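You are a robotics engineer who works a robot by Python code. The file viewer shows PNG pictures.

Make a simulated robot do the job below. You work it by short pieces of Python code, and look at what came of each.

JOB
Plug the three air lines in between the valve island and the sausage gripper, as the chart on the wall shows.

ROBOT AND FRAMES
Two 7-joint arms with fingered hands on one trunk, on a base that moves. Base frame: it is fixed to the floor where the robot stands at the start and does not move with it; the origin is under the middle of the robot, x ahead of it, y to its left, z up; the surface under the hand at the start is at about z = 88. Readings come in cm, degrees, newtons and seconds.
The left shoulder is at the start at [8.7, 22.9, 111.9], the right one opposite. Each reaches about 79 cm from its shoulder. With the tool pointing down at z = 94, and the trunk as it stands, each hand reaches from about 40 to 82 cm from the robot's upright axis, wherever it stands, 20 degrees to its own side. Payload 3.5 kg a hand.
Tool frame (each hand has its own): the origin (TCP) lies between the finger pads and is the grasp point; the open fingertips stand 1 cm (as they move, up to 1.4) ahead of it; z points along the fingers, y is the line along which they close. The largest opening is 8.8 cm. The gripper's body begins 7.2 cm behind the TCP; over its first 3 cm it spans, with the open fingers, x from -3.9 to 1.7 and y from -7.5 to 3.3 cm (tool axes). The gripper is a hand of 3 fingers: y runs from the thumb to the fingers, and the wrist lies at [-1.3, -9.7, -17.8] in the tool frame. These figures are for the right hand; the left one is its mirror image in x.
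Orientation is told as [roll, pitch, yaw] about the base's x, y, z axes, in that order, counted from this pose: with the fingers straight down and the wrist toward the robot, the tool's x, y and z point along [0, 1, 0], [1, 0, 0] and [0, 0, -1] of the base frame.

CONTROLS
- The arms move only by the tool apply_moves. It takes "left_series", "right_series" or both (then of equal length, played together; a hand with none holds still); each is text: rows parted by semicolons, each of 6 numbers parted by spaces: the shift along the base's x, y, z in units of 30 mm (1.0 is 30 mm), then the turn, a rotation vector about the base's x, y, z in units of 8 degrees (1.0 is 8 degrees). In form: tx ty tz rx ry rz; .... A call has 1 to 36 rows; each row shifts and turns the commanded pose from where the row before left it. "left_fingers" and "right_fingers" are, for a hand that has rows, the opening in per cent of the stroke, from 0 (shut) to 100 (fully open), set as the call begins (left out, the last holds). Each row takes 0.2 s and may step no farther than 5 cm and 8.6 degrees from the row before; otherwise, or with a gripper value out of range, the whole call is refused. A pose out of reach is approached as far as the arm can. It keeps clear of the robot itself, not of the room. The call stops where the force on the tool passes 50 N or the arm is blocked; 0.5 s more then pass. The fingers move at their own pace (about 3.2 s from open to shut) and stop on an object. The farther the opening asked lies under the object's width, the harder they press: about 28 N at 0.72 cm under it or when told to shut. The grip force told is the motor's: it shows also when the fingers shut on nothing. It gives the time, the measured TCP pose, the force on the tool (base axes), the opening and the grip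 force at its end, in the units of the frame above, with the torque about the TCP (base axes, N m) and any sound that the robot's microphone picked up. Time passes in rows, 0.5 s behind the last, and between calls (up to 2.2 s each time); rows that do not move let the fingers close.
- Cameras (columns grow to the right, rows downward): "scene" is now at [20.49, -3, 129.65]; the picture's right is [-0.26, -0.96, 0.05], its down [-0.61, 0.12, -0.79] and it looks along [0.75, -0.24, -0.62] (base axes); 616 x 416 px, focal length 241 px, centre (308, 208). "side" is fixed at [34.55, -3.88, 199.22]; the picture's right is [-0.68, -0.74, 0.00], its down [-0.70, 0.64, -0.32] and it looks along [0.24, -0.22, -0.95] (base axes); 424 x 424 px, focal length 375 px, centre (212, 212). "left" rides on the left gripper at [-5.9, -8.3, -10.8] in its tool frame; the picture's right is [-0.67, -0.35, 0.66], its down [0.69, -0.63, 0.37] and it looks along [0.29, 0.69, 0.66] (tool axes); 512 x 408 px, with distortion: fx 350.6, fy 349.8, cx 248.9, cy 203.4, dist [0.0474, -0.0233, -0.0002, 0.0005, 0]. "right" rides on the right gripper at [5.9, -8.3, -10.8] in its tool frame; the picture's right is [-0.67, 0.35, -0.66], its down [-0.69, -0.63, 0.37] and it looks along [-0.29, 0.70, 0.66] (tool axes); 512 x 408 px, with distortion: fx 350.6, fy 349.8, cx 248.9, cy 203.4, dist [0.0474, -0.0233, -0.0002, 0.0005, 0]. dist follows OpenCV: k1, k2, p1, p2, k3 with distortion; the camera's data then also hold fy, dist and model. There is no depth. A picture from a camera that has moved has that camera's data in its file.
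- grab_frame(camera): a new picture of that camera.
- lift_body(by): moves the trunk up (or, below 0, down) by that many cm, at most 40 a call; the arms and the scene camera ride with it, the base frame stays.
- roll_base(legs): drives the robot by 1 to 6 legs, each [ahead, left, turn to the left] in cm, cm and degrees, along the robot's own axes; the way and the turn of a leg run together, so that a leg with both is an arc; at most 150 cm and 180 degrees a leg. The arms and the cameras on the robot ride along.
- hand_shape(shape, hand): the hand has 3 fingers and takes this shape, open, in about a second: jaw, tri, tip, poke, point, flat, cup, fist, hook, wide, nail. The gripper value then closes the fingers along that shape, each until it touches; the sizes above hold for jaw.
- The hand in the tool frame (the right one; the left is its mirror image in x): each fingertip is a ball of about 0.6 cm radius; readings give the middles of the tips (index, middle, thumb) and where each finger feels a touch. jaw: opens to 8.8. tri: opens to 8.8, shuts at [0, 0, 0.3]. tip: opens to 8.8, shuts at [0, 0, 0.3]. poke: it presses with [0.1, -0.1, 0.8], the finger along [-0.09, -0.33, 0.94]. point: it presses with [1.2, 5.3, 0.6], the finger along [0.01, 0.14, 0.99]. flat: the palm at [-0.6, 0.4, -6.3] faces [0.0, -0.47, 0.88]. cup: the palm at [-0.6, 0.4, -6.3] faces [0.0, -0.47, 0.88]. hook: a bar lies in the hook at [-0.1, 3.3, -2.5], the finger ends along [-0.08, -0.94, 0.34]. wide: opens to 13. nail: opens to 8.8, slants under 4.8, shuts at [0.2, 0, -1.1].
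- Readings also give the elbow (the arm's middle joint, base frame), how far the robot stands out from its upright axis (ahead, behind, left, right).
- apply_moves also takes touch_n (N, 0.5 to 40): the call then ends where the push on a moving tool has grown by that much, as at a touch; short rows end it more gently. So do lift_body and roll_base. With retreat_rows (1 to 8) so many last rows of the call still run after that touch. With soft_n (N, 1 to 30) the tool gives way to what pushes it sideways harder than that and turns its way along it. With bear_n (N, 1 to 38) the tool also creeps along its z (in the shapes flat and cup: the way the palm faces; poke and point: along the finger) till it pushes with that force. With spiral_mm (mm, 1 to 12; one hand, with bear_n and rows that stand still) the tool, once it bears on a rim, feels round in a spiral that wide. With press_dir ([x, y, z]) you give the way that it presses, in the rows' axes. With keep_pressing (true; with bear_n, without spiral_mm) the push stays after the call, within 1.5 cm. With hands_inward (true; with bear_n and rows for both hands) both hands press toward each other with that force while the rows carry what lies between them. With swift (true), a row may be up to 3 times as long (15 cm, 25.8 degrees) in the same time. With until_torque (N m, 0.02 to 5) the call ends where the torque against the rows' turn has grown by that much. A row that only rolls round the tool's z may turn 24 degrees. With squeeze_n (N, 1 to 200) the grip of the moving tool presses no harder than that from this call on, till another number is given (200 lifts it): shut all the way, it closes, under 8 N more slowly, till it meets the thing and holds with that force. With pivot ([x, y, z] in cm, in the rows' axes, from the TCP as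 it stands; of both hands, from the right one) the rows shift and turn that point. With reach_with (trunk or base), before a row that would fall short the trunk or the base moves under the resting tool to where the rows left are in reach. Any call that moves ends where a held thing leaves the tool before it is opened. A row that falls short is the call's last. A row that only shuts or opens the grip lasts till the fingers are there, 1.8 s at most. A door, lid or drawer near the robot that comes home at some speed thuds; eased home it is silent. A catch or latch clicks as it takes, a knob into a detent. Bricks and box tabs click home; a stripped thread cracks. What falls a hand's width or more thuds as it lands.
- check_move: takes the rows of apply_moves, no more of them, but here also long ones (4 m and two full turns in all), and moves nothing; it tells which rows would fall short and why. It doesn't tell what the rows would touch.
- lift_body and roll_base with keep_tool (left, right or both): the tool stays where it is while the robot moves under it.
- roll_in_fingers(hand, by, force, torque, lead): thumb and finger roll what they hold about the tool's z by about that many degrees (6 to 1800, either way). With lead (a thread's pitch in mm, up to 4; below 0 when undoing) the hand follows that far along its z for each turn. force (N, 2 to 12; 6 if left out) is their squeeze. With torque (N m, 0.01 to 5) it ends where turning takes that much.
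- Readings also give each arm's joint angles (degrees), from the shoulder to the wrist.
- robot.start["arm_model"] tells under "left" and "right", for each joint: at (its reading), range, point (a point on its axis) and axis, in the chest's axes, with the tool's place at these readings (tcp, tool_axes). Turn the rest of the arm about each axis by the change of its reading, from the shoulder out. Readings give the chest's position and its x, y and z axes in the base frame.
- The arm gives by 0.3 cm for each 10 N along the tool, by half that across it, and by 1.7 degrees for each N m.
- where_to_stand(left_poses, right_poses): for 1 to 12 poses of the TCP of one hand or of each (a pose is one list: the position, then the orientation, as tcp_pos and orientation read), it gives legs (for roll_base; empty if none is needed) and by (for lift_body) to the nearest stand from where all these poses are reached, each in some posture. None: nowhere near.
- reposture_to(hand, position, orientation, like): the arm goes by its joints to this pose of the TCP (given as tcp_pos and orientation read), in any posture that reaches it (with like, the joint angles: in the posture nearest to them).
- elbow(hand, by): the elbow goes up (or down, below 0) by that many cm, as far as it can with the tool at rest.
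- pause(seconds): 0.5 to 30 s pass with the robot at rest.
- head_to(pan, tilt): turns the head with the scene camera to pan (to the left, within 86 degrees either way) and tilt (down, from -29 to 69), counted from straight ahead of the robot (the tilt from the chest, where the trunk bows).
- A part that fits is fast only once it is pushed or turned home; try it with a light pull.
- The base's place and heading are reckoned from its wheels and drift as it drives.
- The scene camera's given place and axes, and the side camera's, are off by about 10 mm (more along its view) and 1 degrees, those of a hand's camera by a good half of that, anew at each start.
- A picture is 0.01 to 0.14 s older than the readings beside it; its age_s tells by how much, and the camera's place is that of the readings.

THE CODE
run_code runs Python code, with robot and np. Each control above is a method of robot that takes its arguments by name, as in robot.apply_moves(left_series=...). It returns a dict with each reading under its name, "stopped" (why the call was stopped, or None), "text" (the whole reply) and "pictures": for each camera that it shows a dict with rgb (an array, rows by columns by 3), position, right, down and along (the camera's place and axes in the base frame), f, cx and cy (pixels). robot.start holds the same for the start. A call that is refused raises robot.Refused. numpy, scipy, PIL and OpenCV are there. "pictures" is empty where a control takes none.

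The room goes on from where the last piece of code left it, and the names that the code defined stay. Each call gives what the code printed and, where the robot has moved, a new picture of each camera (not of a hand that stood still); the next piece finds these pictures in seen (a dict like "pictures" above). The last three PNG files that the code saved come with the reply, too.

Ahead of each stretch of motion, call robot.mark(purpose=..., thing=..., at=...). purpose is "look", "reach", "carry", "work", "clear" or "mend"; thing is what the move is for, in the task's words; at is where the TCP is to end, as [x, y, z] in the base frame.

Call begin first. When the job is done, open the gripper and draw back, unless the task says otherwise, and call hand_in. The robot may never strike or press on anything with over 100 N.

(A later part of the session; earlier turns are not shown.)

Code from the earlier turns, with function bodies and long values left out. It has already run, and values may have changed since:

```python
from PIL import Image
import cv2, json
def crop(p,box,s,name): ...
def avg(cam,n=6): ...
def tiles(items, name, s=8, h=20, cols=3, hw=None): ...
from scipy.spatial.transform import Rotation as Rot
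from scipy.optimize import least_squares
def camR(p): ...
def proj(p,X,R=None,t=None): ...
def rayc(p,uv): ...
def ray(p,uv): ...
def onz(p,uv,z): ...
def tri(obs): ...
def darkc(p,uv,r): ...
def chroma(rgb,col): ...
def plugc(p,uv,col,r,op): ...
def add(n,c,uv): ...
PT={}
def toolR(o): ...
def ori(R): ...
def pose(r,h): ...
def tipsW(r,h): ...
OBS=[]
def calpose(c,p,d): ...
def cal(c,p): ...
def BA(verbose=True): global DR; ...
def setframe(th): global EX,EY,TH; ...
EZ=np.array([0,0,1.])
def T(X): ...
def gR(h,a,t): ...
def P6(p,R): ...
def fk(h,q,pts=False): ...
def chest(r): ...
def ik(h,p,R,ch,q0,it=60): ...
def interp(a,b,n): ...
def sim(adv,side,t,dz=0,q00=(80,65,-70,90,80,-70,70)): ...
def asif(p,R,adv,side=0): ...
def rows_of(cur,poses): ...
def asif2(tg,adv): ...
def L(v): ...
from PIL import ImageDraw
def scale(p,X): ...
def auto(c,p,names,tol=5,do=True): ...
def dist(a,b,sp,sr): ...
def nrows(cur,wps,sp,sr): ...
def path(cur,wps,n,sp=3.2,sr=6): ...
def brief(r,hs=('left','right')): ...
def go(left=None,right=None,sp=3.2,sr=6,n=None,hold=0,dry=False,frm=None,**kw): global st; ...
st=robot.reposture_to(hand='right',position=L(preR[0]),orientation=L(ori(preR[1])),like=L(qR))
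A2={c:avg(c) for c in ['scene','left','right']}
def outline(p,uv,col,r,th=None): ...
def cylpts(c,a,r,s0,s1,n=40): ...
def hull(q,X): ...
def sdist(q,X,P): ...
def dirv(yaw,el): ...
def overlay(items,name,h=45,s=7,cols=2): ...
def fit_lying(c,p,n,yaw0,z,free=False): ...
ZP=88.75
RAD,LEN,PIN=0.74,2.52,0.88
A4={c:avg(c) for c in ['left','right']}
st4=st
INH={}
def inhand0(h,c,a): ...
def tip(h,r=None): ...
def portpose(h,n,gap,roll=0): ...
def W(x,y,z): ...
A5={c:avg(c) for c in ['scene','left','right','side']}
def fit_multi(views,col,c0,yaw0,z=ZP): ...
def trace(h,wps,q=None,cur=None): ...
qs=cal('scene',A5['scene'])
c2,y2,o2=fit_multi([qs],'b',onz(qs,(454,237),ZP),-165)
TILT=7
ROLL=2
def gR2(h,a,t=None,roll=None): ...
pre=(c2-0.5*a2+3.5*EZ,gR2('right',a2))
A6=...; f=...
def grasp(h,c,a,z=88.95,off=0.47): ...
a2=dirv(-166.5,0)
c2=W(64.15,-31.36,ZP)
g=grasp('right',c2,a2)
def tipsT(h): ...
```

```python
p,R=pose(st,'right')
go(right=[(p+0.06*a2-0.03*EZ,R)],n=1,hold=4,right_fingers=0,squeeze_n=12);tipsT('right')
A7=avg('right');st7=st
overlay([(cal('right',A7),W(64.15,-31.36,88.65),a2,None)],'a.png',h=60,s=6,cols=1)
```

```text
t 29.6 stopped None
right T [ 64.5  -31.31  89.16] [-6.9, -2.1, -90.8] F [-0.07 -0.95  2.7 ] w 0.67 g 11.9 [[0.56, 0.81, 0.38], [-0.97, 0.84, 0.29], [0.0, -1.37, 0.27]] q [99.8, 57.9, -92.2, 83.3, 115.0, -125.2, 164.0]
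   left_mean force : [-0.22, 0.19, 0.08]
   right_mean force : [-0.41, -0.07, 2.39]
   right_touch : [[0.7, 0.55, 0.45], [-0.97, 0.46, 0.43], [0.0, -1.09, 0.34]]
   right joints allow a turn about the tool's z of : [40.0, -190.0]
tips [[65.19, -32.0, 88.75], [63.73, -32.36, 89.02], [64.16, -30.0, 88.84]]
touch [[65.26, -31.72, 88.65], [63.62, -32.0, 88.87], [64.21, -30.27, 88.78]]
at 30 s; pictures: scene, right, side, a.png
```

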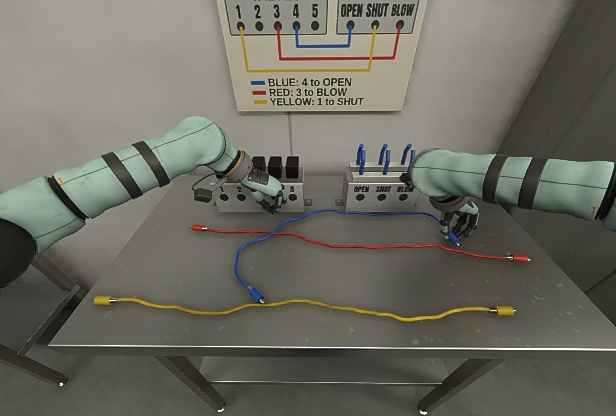

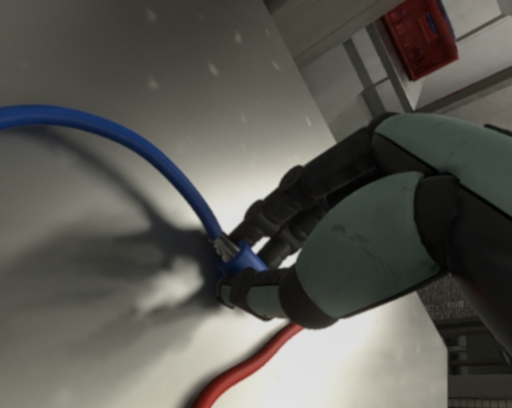

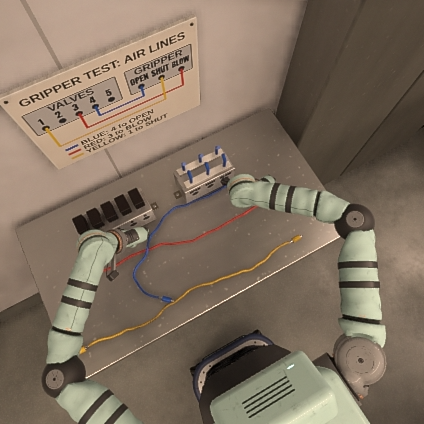

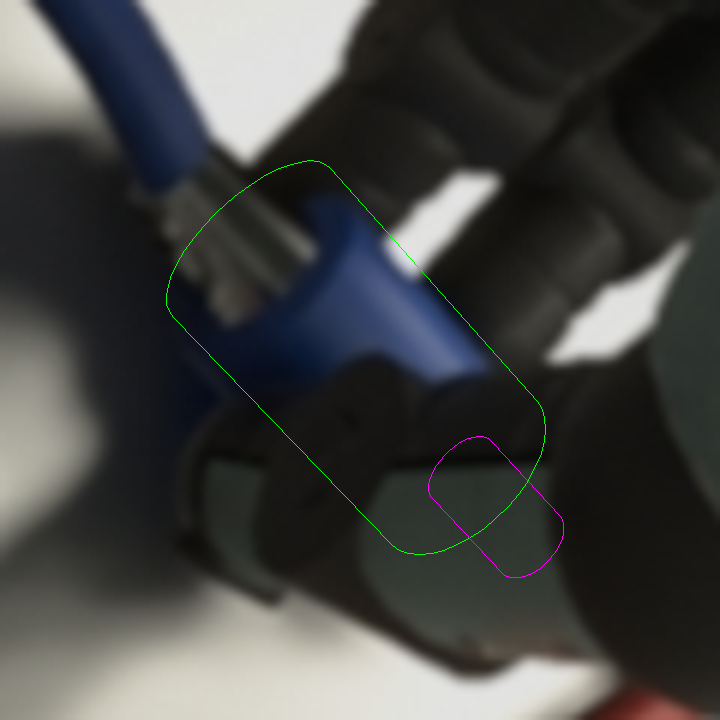

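```python
def ov2(items,name,s=6,cols=2,gam=0.6):
    ims=[]
    for q,c,a,tips,hh in items:
        Wd=600;ss=Wd/(2*hh)
        u,v=proj(q,c).round().astype(int);o=np.array([u-hh,v-hh])
        rgb=(255*(q['rgb']/255.)**gam).astype(np.uint8)
        im=Image.fromarray(rgb).crop((u-hh,v-hh,u+hh,v+hh)).resize((Wd,Wd),Image.BICUBIC);d=ImageDraw.Draw(im)
        d.text((2,2),f'{o} x{ss:.2f}')
        for X,col in((cylpts(c,a,RAD,-LEN/2,LEN/2),(0,255,0)),(cylpts(c,a,RAD,-LEN/2,-LEN/2+.01),(0,255,0)),(cylpts(c,a,.3,LEN/2,LEN/2+PIN),(255,0,255)),(cylpts(c,a,.45,-LEN/2-1.0,-LEN/2),(255,255,0))):
            U=(proj(q,X)[hull(q,X)]-o)*ss; d.line([tuple(x) for x in U]+[tuple(U[0])],fill=col)
        for X in tips:
            U=(proj(q,X)-o)*ss;r=.6*scale(q,X)*ss;d.ellipse([U[0]-r,U[1]-r,U[0]+r,U[1]+r],outline=(255,80,0))
        ims.append(im)
    out=Image.new('RGB',(600*min(cols,len(ims)),600*((len(ims)+cols-1)//cols)))
    for i,im in enumerate(ims): out.paste(im,((i%cols)*600,(i//cols)*600))
    out.save(name)
S7=avg('scene')
cc=W(64.15,-31.36,88.65)+0.3*a2
ov2([(cal('right',A7),cc,a2,tipsW(st,'right'),50),(cal('scene',S7),cc,a2,tipsW(st,'right'),20),(cal('right',A4['right']),W(70.5,-35.05,88.75),-EY,tipsW(st4,'right'),50),(cal('left',A4['left']),W(71.12,34.9,88.75),EY,tipsW(st4,'left'),50)],'a.png')
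```

```text
at 30 s; pictures: a.png
```

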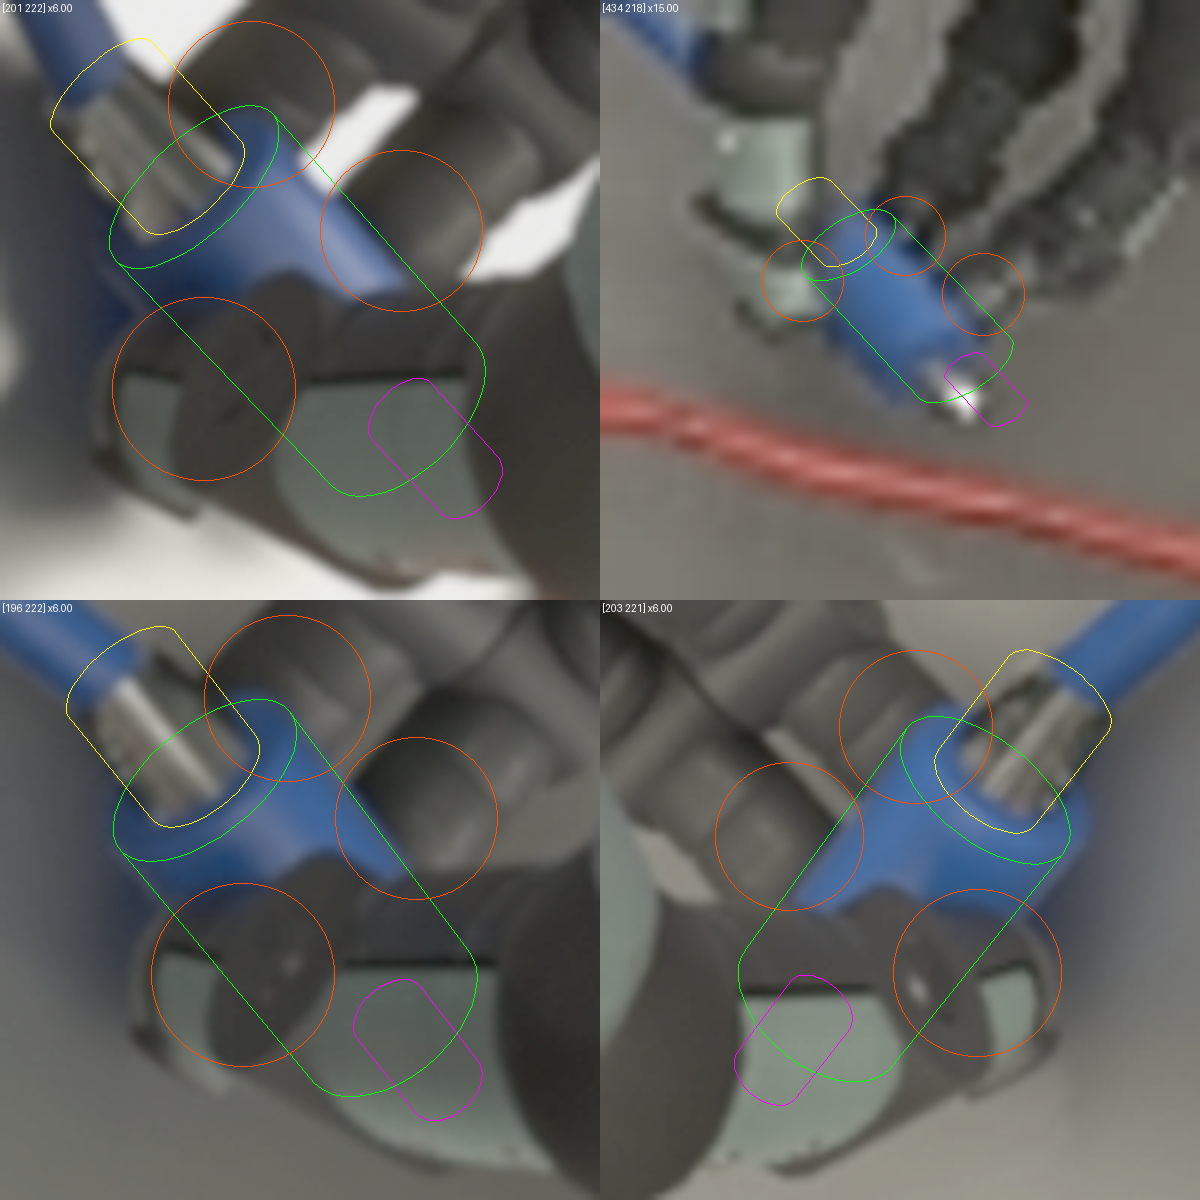

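```python
p,R=pose(st,'right')
robot.mark(purpose='carry',thing='blue air line to OPEN',at=L(PT['OPEN']-5*EX))
go(right=[(p+2.0*EZ+0.5*EY,R)],n=3);tipsT('right')
A8=avg('right');st8=st
def inview(pics,name,box=(195,215,295,315),s=5):
    out=Image.new('RGB',((box[2]-box[0])*s*len(pics),(box[3]-box[1])*s))
    for i,p in enumerate(pics):
        im=Image.fromarray((255*(p['rgb']/255.)**.6).astype(np.uint8)).crop(box);im=im.resize((im.width*s,im.height*s),Image.BICUBIC);d=ImageDraw.Draw(im)
        for k in range(0,im.width,20*s):
            for j in range(0,im.height,20*s): d.ellipse([k-1,j-1,k+1,j+1],fill=(255,255,0))
        out.paste(im,(i*im.width,0))
    out.save(name)
inview([A7,A8],'a.png')
```

```text
t 30.7 stopped None
right T [ 64.58 -30.81  90.91] [-6.9, -2.1, -90.8] F [ 0.97  0.24 -0.1 ] w 0.66 g 11.9 [[0.56, 0.81, 0.38], [-0.97, 0.84, 0.29], [0.0, -1.37, 0.27]] q [102.4, 58.1, -92.8, 83.6, 117.9, -127.2, 164.9]
   right_touch : [[0.65, 0.36, 0.4], [-1.05, 0.36, 0.42], [0.03, -1.05, 0.28]]
   right joints allow a turn about the tool's z of : [30.0, -190.0]
tips [[65.27, -31.49, 90.5], [63.8, -31.86, 90.77], [64.23, -29.49, 90.59]]
touch [[65.25, -31.03, 90.45], [63.6, -31.42, 90.63], [64.34, -29.8, 90.59]]
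at 31 s; pictures: scene, right, side, a.png
```

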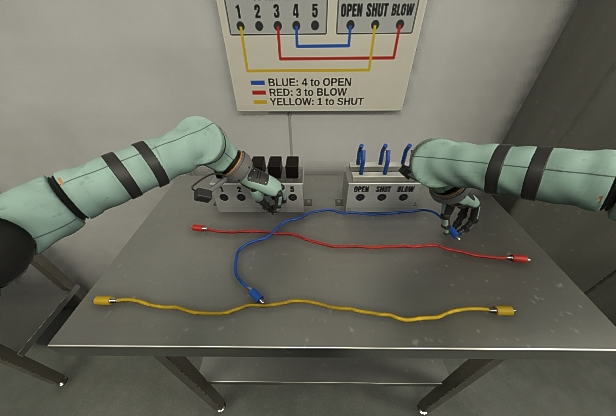

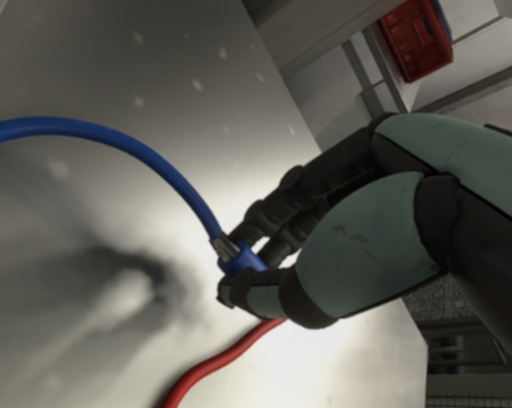

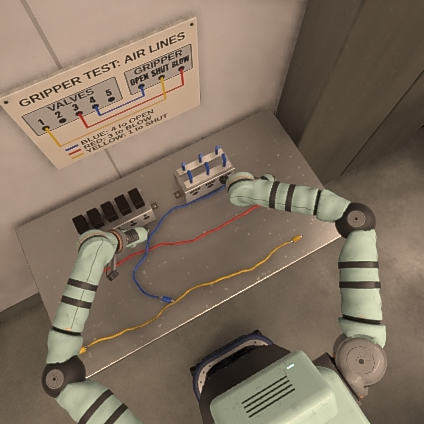

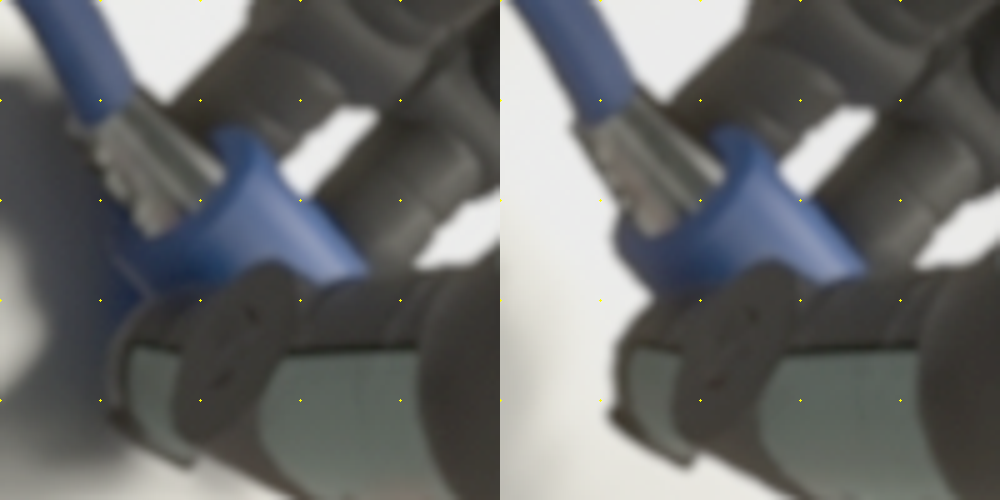

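```python
go(right=[(W(64.5,-28,94.5),gR2('right',dirv(-140,0))),(W(65.5,-21,96),gR2('right',dirv(-70,0)))],sr=7);tipsT('right')
A9=avg('right');st9=st
inview([A8,A9],'a.png')
```

```text
t 34.1 stopped None
right T [ 65.54 -21.08  96.15] [-6.6, -2.3, 5.9] F [-0.15  0.58 -0.6 ] w 0.68 g 12.1 [[0.56, 0.81, 0.38], [-0.94, 0.84, 0.33], [0.0, -1.37, 0.27]] q [86.0, 71.6, -62.8, 105.3, 87.8, -75.2, 58.3]
   right_touch : [[0.58, 0.43, 0.38], [-0.91, 0.37, 0.42], [-0.09, -1.01, 0.29]]
   right joints allow a turn about the tool's z of : [120.0, -110.0]
tips [[66.14, -20.31, 95.74], [66.67, -21.7, 95.96], [64.27, -21.57, 95.83]]
touch [[65.78, -20.42, 95.72], [66.22, -21.84, 95.85], [64.64, -21.53, 95.83]]
at 34 s; pictures: scene, right, side, a.png
```

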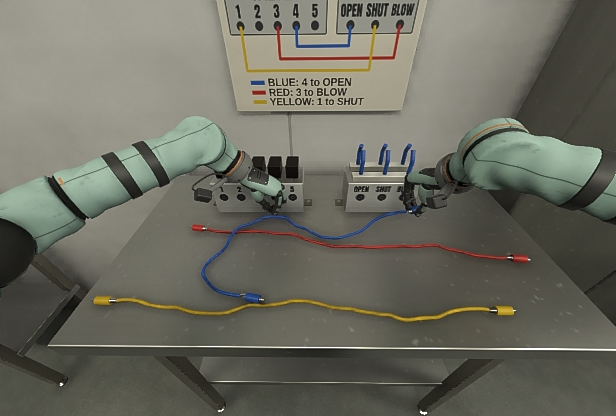

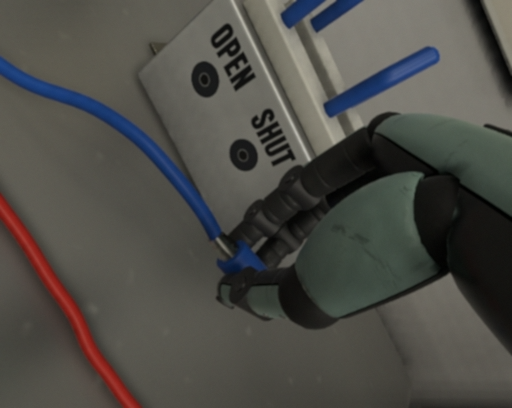

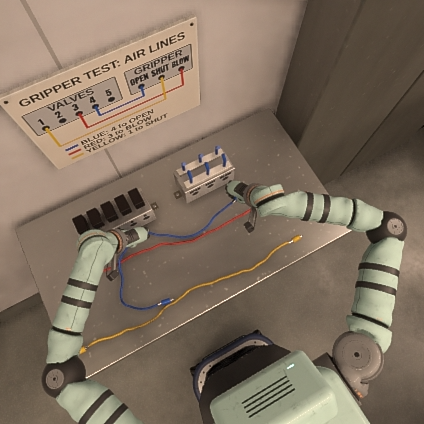

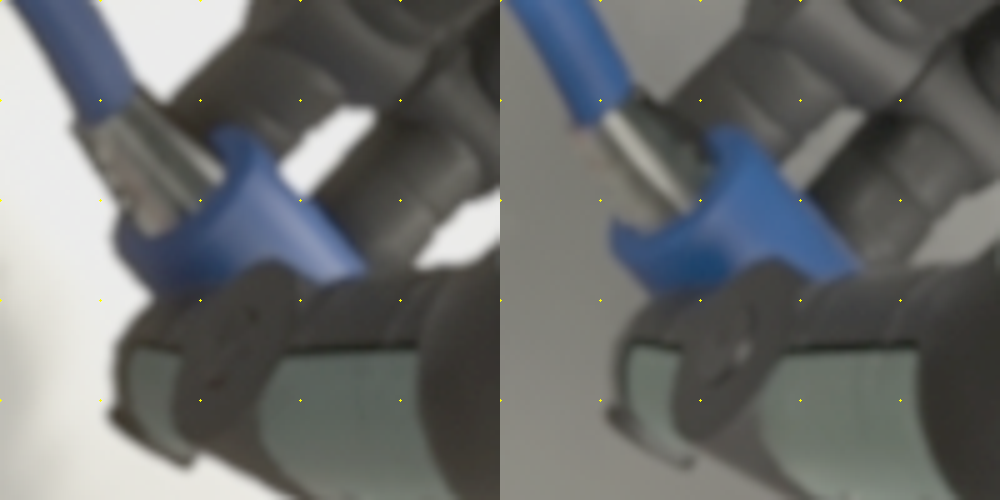

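```python
INH['right']=(np.array([-0.6,-0.3,0.5]),np.array([-0.992,-0.02,0.122]))
pr=portpose('right','OPEN',2.0)
go(right=[(W(66.5,-15,95.5),gR2('right',dirv(-30,0))),pr],sr=7);print(T(pr[0]))
A10={c:avg(c) for c in ['scene','left','right']};st10=st
def plugW(h,r=None):
    p,R=pose(r or st,h);c,a=INH[h];return p+R@c,R@a
c,a=plugW('right')
ov2([(cal('right',A10['right']),c,a,[],50),(cal('left',A10['left']),c,a,tipsW(st,'right'),45),(cal('scene',A10['scene']),c,a,tipsW(st,'right'),15)],'a.png',cols=3)
crop(A10['left'],(0,0,260,180),4,'b.png')
```

```text
t 36.7 stopped None
right T [ 68.48 -11.2   93.15] [-7.1, 0.4, 77.1] F [0.14 0.24 0.5 ] w 0.68 g 12.0 [[0.56, 0.81, 0.38], [-0.94, 0.84, 0.33], [0.0, -1.37, 0.27]] q [85.1, 45.5, -52.4, 66.1, 130.5, -88.2, -33.5]
   right_touch : [[0.54, 0.39, 0.44], [-0.92, 0.45, 0.36], [0.06, -0.96, 0.28]]
   right joints allow a turn about the tool's z of : [190.0, -40.0]
[ 68.5  -11.31  93.35]
at 37 s; pictures: scene, right, side, a.png, b.png
```

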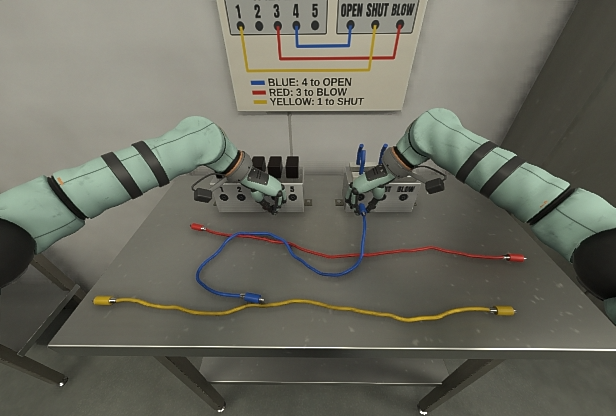

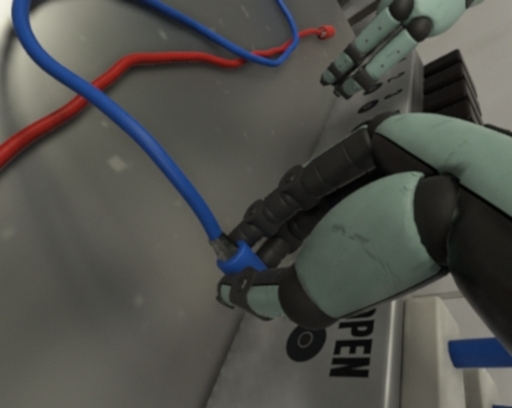

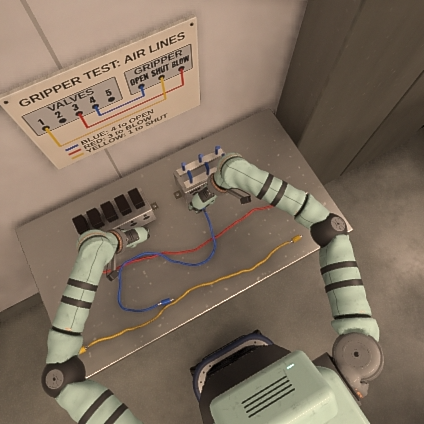

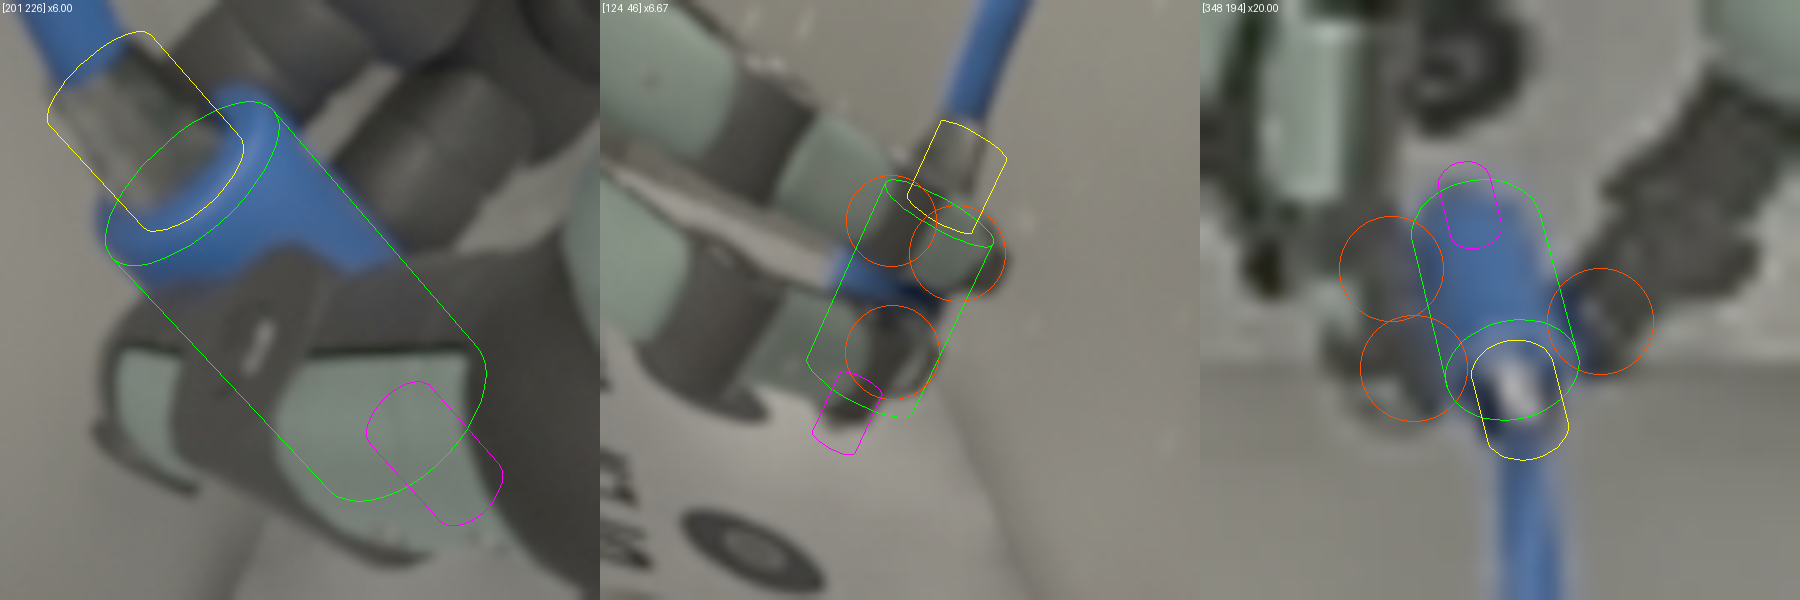

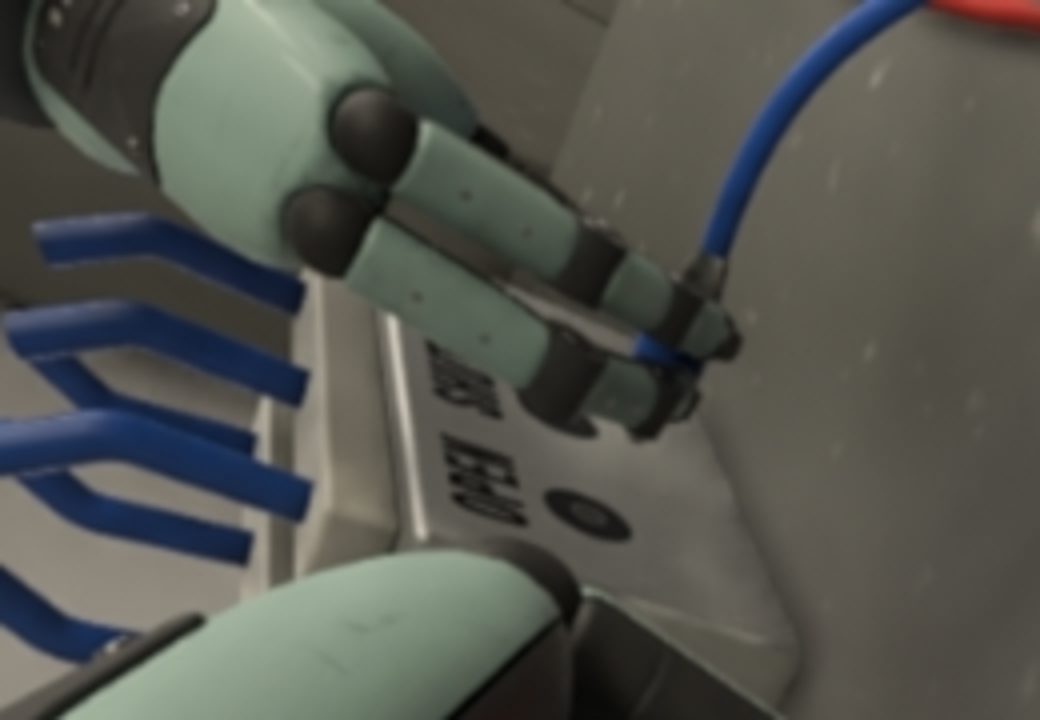

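```python
import inspect
def ringc(p,uv,r):
    return darkc(p,uv,r)
def portfit(c,p,n,guess=None):
    # fit the disc outline in the face plane, return pixel of the true centre
    q=cal(c,p);uv=proj(q,PT[n]) if guess is None else np.array(guess);s=scale(q,PT[n]);r=int(1.7*s)
    u,v=uv.round().astype(int);u0=max(u-r,0);v0=max(v-r,0);k=4
    g=cv2.resize(p['rgb'][v0:v+r+1,u0:u+r+1].astype(np.float32).mean(2),None,fx=k,fy=k,interpolation=cv2.INTER_CUBIC)
    m=(g<(np.percentile(g,4)+np.percentile(g,80))/2).astype(np.uint8)
    cs,_=cv2.findContours(m,cv2.RETR_EXTERNAL,cv2.CHAIN_APPROX_NONE);P=(np.vstack([x[:,0] for x in cs])[::2]+.5)/k+(u0,v0)
    x=np.array([0,0,.97]);f=lambda x,P:sdist(q,cylpts(PT[n]+x[0]*EY+x[1]*EZ,EX,x[2],-.01,0),P)
    for thr in(.5,.25,.1,.06):
        Q=P[np.abs(f(x,P))<max(thr*s,.6)];x=least_squares(lambda x:np.r_[f(x,Q),(x[2]-.97)*60],x,loss='soft_l1',f_scale=.3).x
    m=proj(q,PT[n]+x[0]*EY+x[1]*EZ);print(c,n,'dy,dz,r',x,m,len(Q),round(f(x,Q).std(),2));return m
for n in('OPEN','SHUT'): OBS.append(('right',A9,n,portfit('right',A9,n),1.2,1))
for c in('left','right'): m=portfit(c,A10[c],'OPEN')
OBS.append(('right',A10['right'],'OPEN',m,1.5,1))
auto('scene',A10['scene'],['v5','BLOW'],do=False)
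ql=cal('left',A10['left'])
def ony(q,uv,y):
    o,d=ray(q,uv);return T(o+d*(y-o@EY)/(d@EY))
print('ferrule end',ony(ql,(178.7,63.7),-11.5),'top',ony(ql,(158.5,87.2),-11.5))
for nm,uv,y in(('dip',(161,109),-9.3),('pip',(139,105.5),-8.0),('mcp',(78,67),-8.5),('palm',(45,52),-11.5)): print(nm,ony(ql,uv,y))
print(T(c if not isinstance(c,str) else plugW('right')[0]),T(tip('right')[0]),T(PT['OPEN']))
q2=cal('left',A2['left']);print(T(onz(q2,(320+478/7,217+140/7),88.7)),T(onz(q2,(320+160/7,217+492/7),88.7)),T(PT['bL']))
q2=cal('right',A2['right']);print(T(onz(q2,(88+(768-630)/7,217+122/7),88.7)),T(onz(q2,(88+(1103-630)/7,217+508/7),88.7)),T(PT['bR']))
inview([A10['scene']],'a.png',box=(345,185,385,225),s=20)
```

```text
right OPEN dy,dz,r [0.05 0.07 1.04] [205.02  79.83] 180 0.1
right SHUT dy,dz,r [0.03 0.08 1.03] [243.39 155.34] 170 0.1
left OPEN dy,dz,r [-0.08  0.09  1.01] [147.02 128.93] 98 0.14
right OPEN dy,dz,r [-0.15  0.01  1.04] [305.75 340.22] 176 0.18
scene v5 [292.73 197.41] [-0.06  0.1 ] True
scene BLOW [403.42 197.29] [-0.26  0.1 ] True
ferrule end [ 66.67 -11.5   92.94] top [ 69.2  -11.5   93.67]
dip [70.11 -9.3  93.46]
pip [70.   -8.   95.53]
mcp [ 69.17  -8.5  100.03]
palm [ 70.13 -11.5  101.93]
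[ 69.14 -11.48  92.73] [ 71.28 -11.48  92.73] [ 73.3  -11.59  92.93]
[70.93 32.47 88.7 ] [70.94 36.71 88.7 ] [70.86 34.71 88.77]
[ 70.26 -32.6   88.7 ] [ 70.18 -36.89  88.7 ] [ 70.16 -34.86  88.81]
at 37 s; pictures: a.png
```

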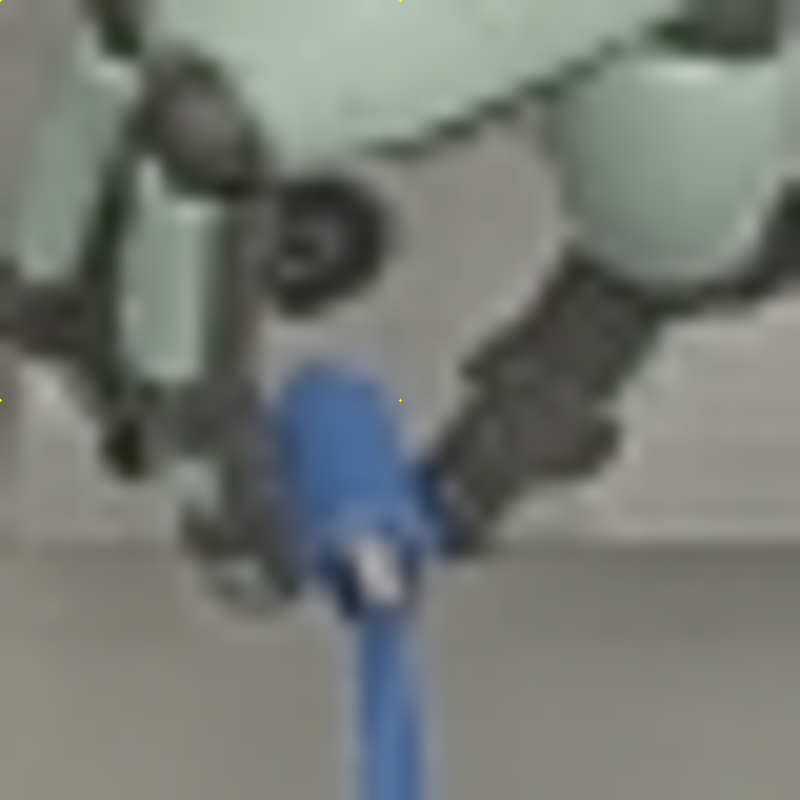

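```python
def steps(h,ds,**kw):
    global st
    s='; '.join(' '.join(f'{v:.4f}' for v in np.r_[W(*d[:3])/3,(W(*d[3:])/8 if len(d)>3 else np.zeros(3))]) for d in ds)
    st=robot.apply_moves(**{h+'_series':s},**kw);brief(st,[h]);return st
robot.mark(purpose='work',thing='blue air line into OPEN',at=L(PT['OPEN']-1.7*EX+0.3*EZ))
steps('right',[(.5,-.1,.04),(.5,-.1,.03),(.5,-.02,0),(.35,0,0)]+[(.15,0,0)]*8,touch_n=5)
A11={c:avg(c) for c in ['scene','left','right']};st11=st
inview([A10['right'],A11['right']],'a.png');crop(A11['left'],(60,40,220,170),6,'b.png');inview([A11['scene']],'c.png',box=(345,180,385,220),s=15)
```

```text
t 39.6 stopped stopped in row 11 (right hand): the force on the tool changed by as much as was asked; the commanded pose now lies on the row's line, as far along as the tool got
right T [ 71.1  -11.49  93.24] [-7.2, 0.4, 76.9] F [-1.05  1.28  0.4 ] w 0.63 g 11.5 [[0.56, 0.81, 0.38], [-0.86, 0.92, 0.25], [0.0, -1.37, 0.27]] q [87.9, 40.8, -51.8, 54.4, 131.7, -91.6, -38.3]
   right_touch : [[0.64, 0.49, 0.42], [-0.91, 0.49, 0.37], [-0.06, -0.99, 0.31]]
   right joints allow a turn about the tool's z of : [190.0, -20.0]
   stopped in row 11 (right hand) : the force on the tool changed by as much as was asked; the commanded pose now lies on the row's line, as far along as the tool got
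at 40 s; pictures: scene, right, side, a.png, b.png, c.png
```

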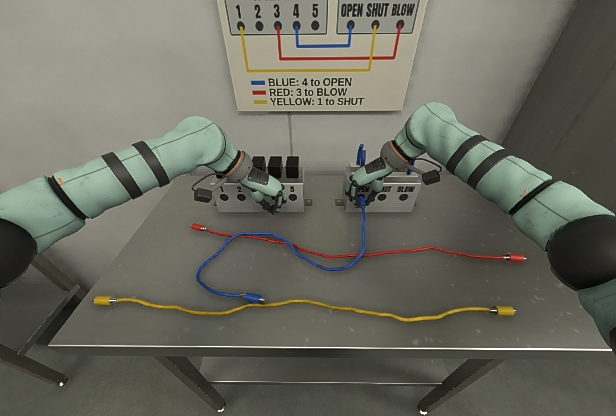

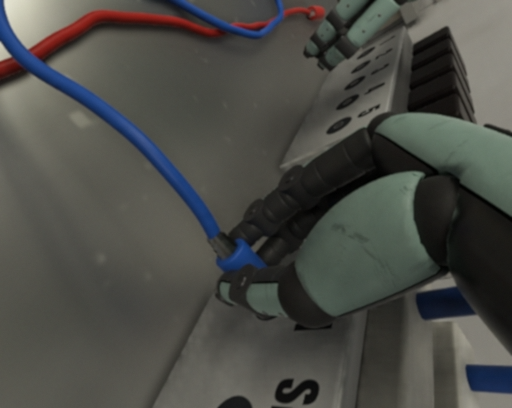

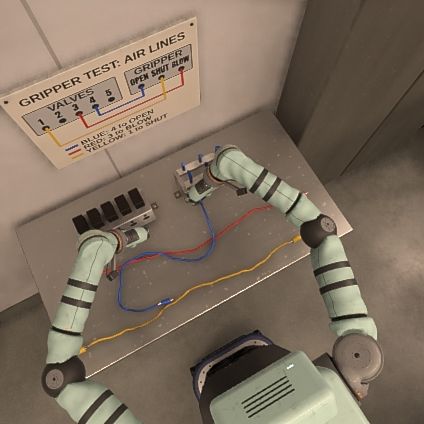

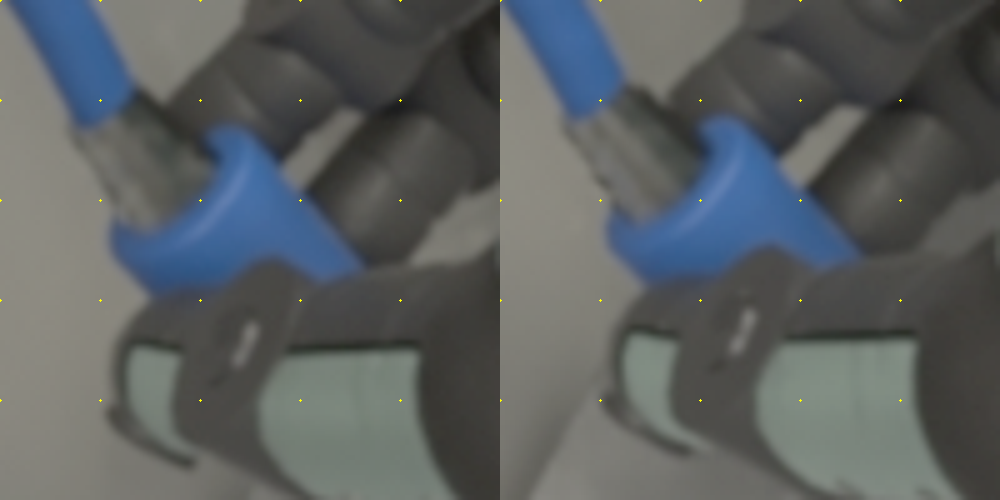

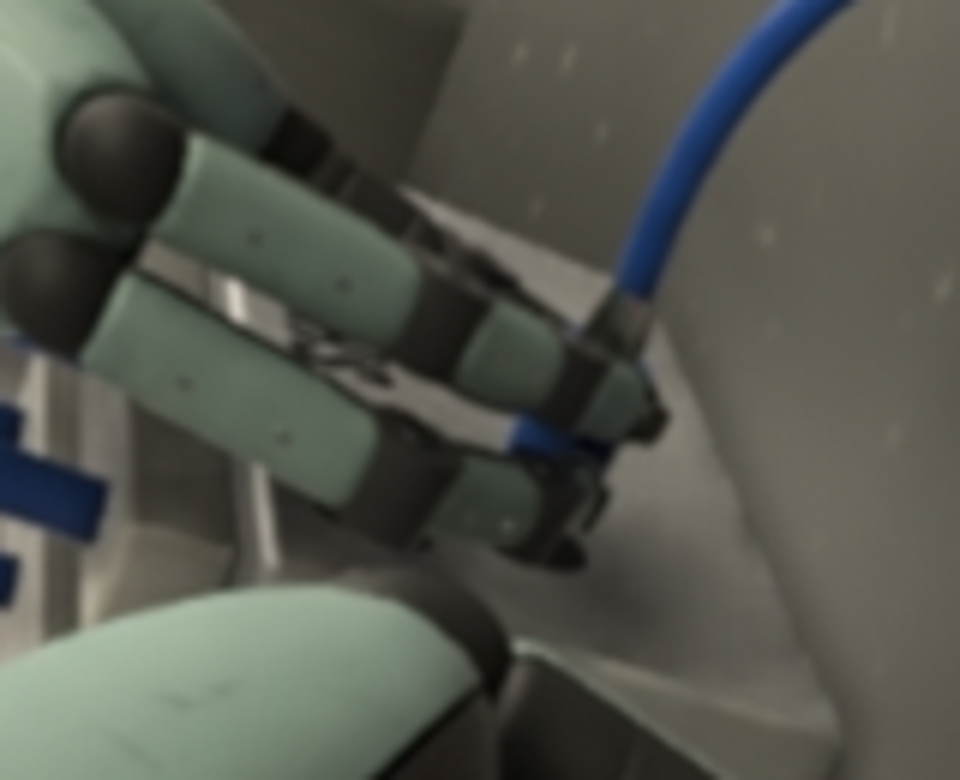

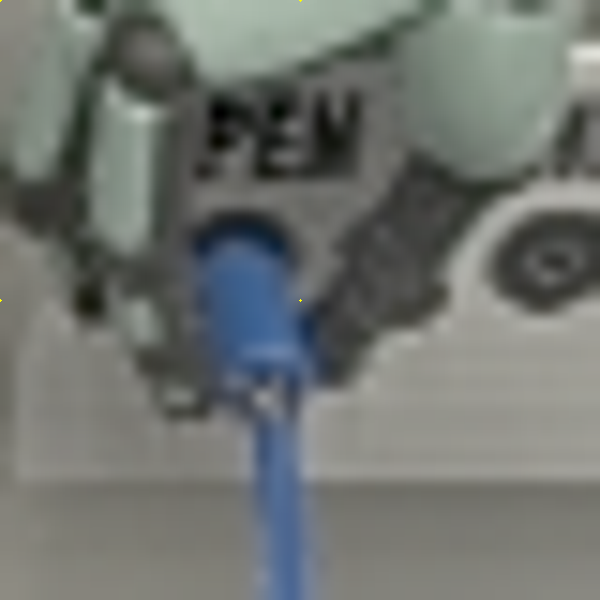

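```python
ql=cal('left',A11['left'])
fe=ony(ql,(165.5,88.7),-11.62);print('ferrule end',fe,'tip',fe[0]+2.25+1.26+.88,'port',ony(ql,(147.02,128.93),-11.62))
qs=cal('scene',A11['scene']);print(proj(qs,PT['OPEN']),proj(qs,PT['OPEN']-0.5*EX+.74*EZ),proj(qs,PT['OPEN']-0.9*EX+.74*EZ),proj(qs,PT['OPEN']+1.03*EZ))
for n in ('v5','v4','v3'): m=portfit('right',A11['right'],n);OBS.append(('right',A11['right'],n,m,.8,1))
```

```text
ferrule end [ 69.11 -11.62  93.03] tip 73.5030779931686 port [ 73.27 -11.62  93.04]
[360.55 197.29] [361.29 196.08] [361.56 197.09] [361.12 193.85]
right v5 dy,dz,r [-0.29  0.18  0.98] [338.65 125.63] 109 0.2
right v4 dy,dz,r [-0.25  0.15  1.07] [347.31 102.11] 105 0.12
right v3 dy,dz,r [-0.43  0.22  1.08] [355.04  83.2 ] 95 0.15
at 40 s; pictures: none, as the robot has not moved
```

```python
def look(hs=('scene','left','right')): return {c:avg(c,4) for c in hs}
steps('right',[(0,0,0)]*5,bear_n=12,press_dir=L(EX),squeeze_n=16)
A12=look();st12=st
inview([A11['right'],A12['right']],'a.png');crop(A12['left'],(60,40,220,170),6,'b.png');inview([A11['scene'],A12['scene']],'c.png',box=(345,180,385,220),s=15)
```

```text
t 40.9 stopped None
right T [ 71.11 -11.51  93.39] [-7.1, 0.5, 76.9] F [-7.88  0.59 -0.4 ] w 0.58 g 16.0 [[0.68, 0.82, 0.38], [-1.07, 0.96, 0.27], [0.06, -1.28, 0.34]] q [88.4, 39.8, -51.7, 52.2, 131.9, -92.3, -39.0]
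   left_mean force : [-0.2, -0.11, 0.08]
   right_mean force : [-5.25, 2.16, -0.06]
   right_touch : [[0.65, 0.51, 0.38], [-1.02, 0.51, 0.28], [0.03, -1.03, 0.26]]
   right joints allow a turn about the tool's z of : [190.0, -20.0]
at 41 s; pictures: scene, side, a.png, b.png, c.png
```

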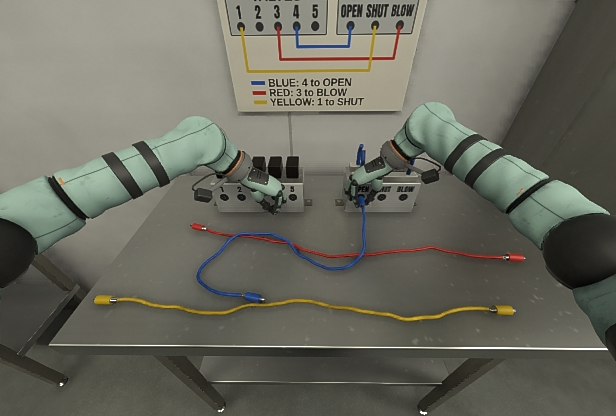

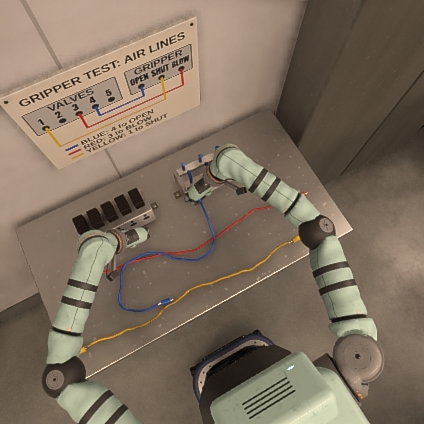

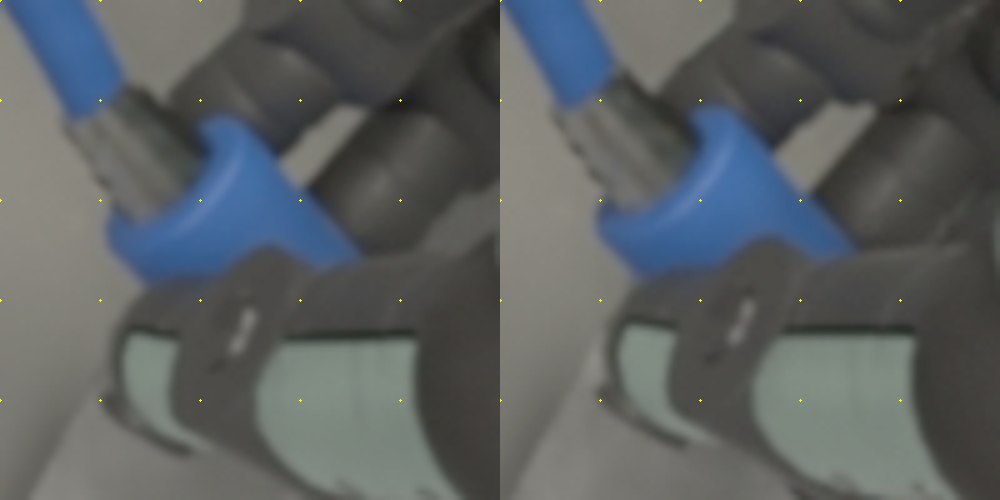

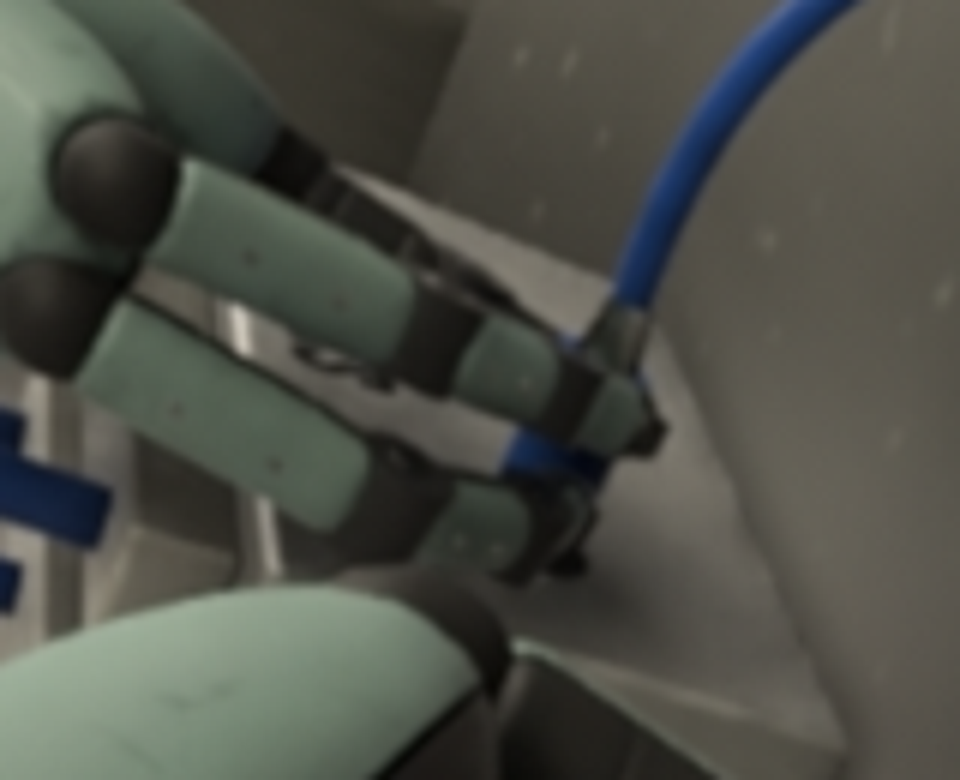

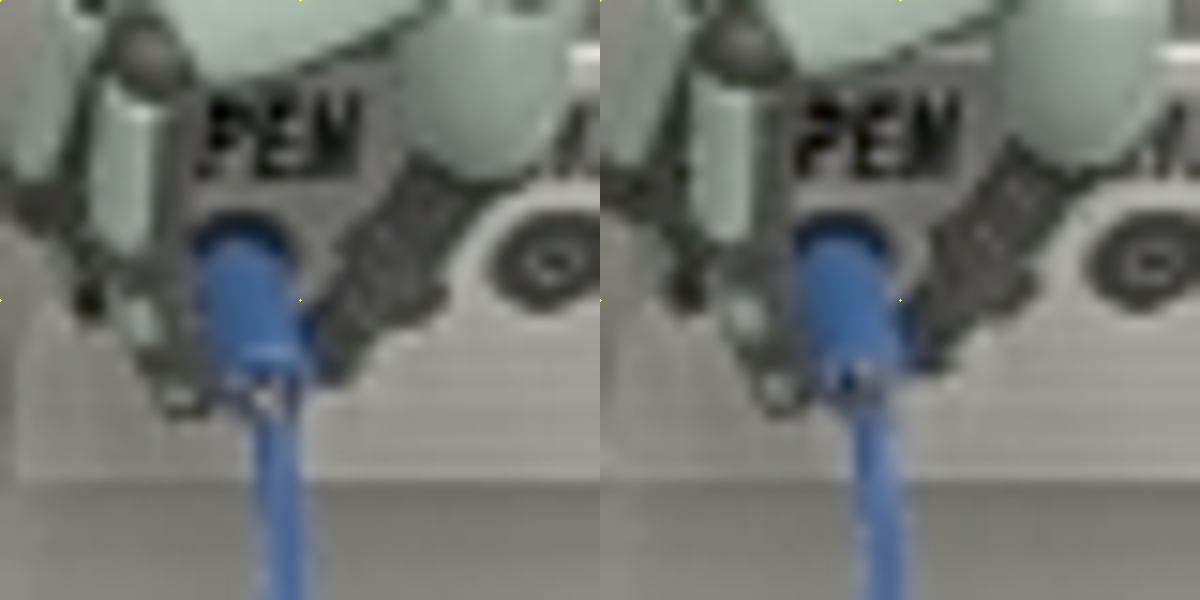

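```python
steps('right',[(0,0,0)]*7,bear_n=16,press_dir=L(EX))
A13=look();st13=st
inview([A12['right'],A13['right']],'a.png');crop(A13['left'],(60,40,220,170),6,'b.png');inview([A12['scene'],A13['scene']],'c.png',box=(345,180,385,220),s=15)
```

```text
t 42.6 stopped None
right T [ 71.93 -11.51  93.42] [-7.1, 0.2, 76.8] F [-7.95 -0.77  1.7 ] w 0.68 g 16.3 [[0.89, 0.65, 0.48], [-0.9, 0.91, 0.31], [0.31, -1.43, 0.26]] q [89.2, 38.5, -51.6, 48.9, 132.1, -93.0, -40.3]
   left_mean force : [0.1, -0.29, 0.08]
   right_mean force : [-6.86, 2.73, 0.5]
   right_touch : [[0.81, 0.35, 0.31], [-0.86, 0.53, 0.4], [0.28, -1.17, 0.35]]
   right joints allow a turn about the tool's z of : [190.0, -10.0]
at 43 s; pictures: scene, right, side, a.png, b.png, c.png
```

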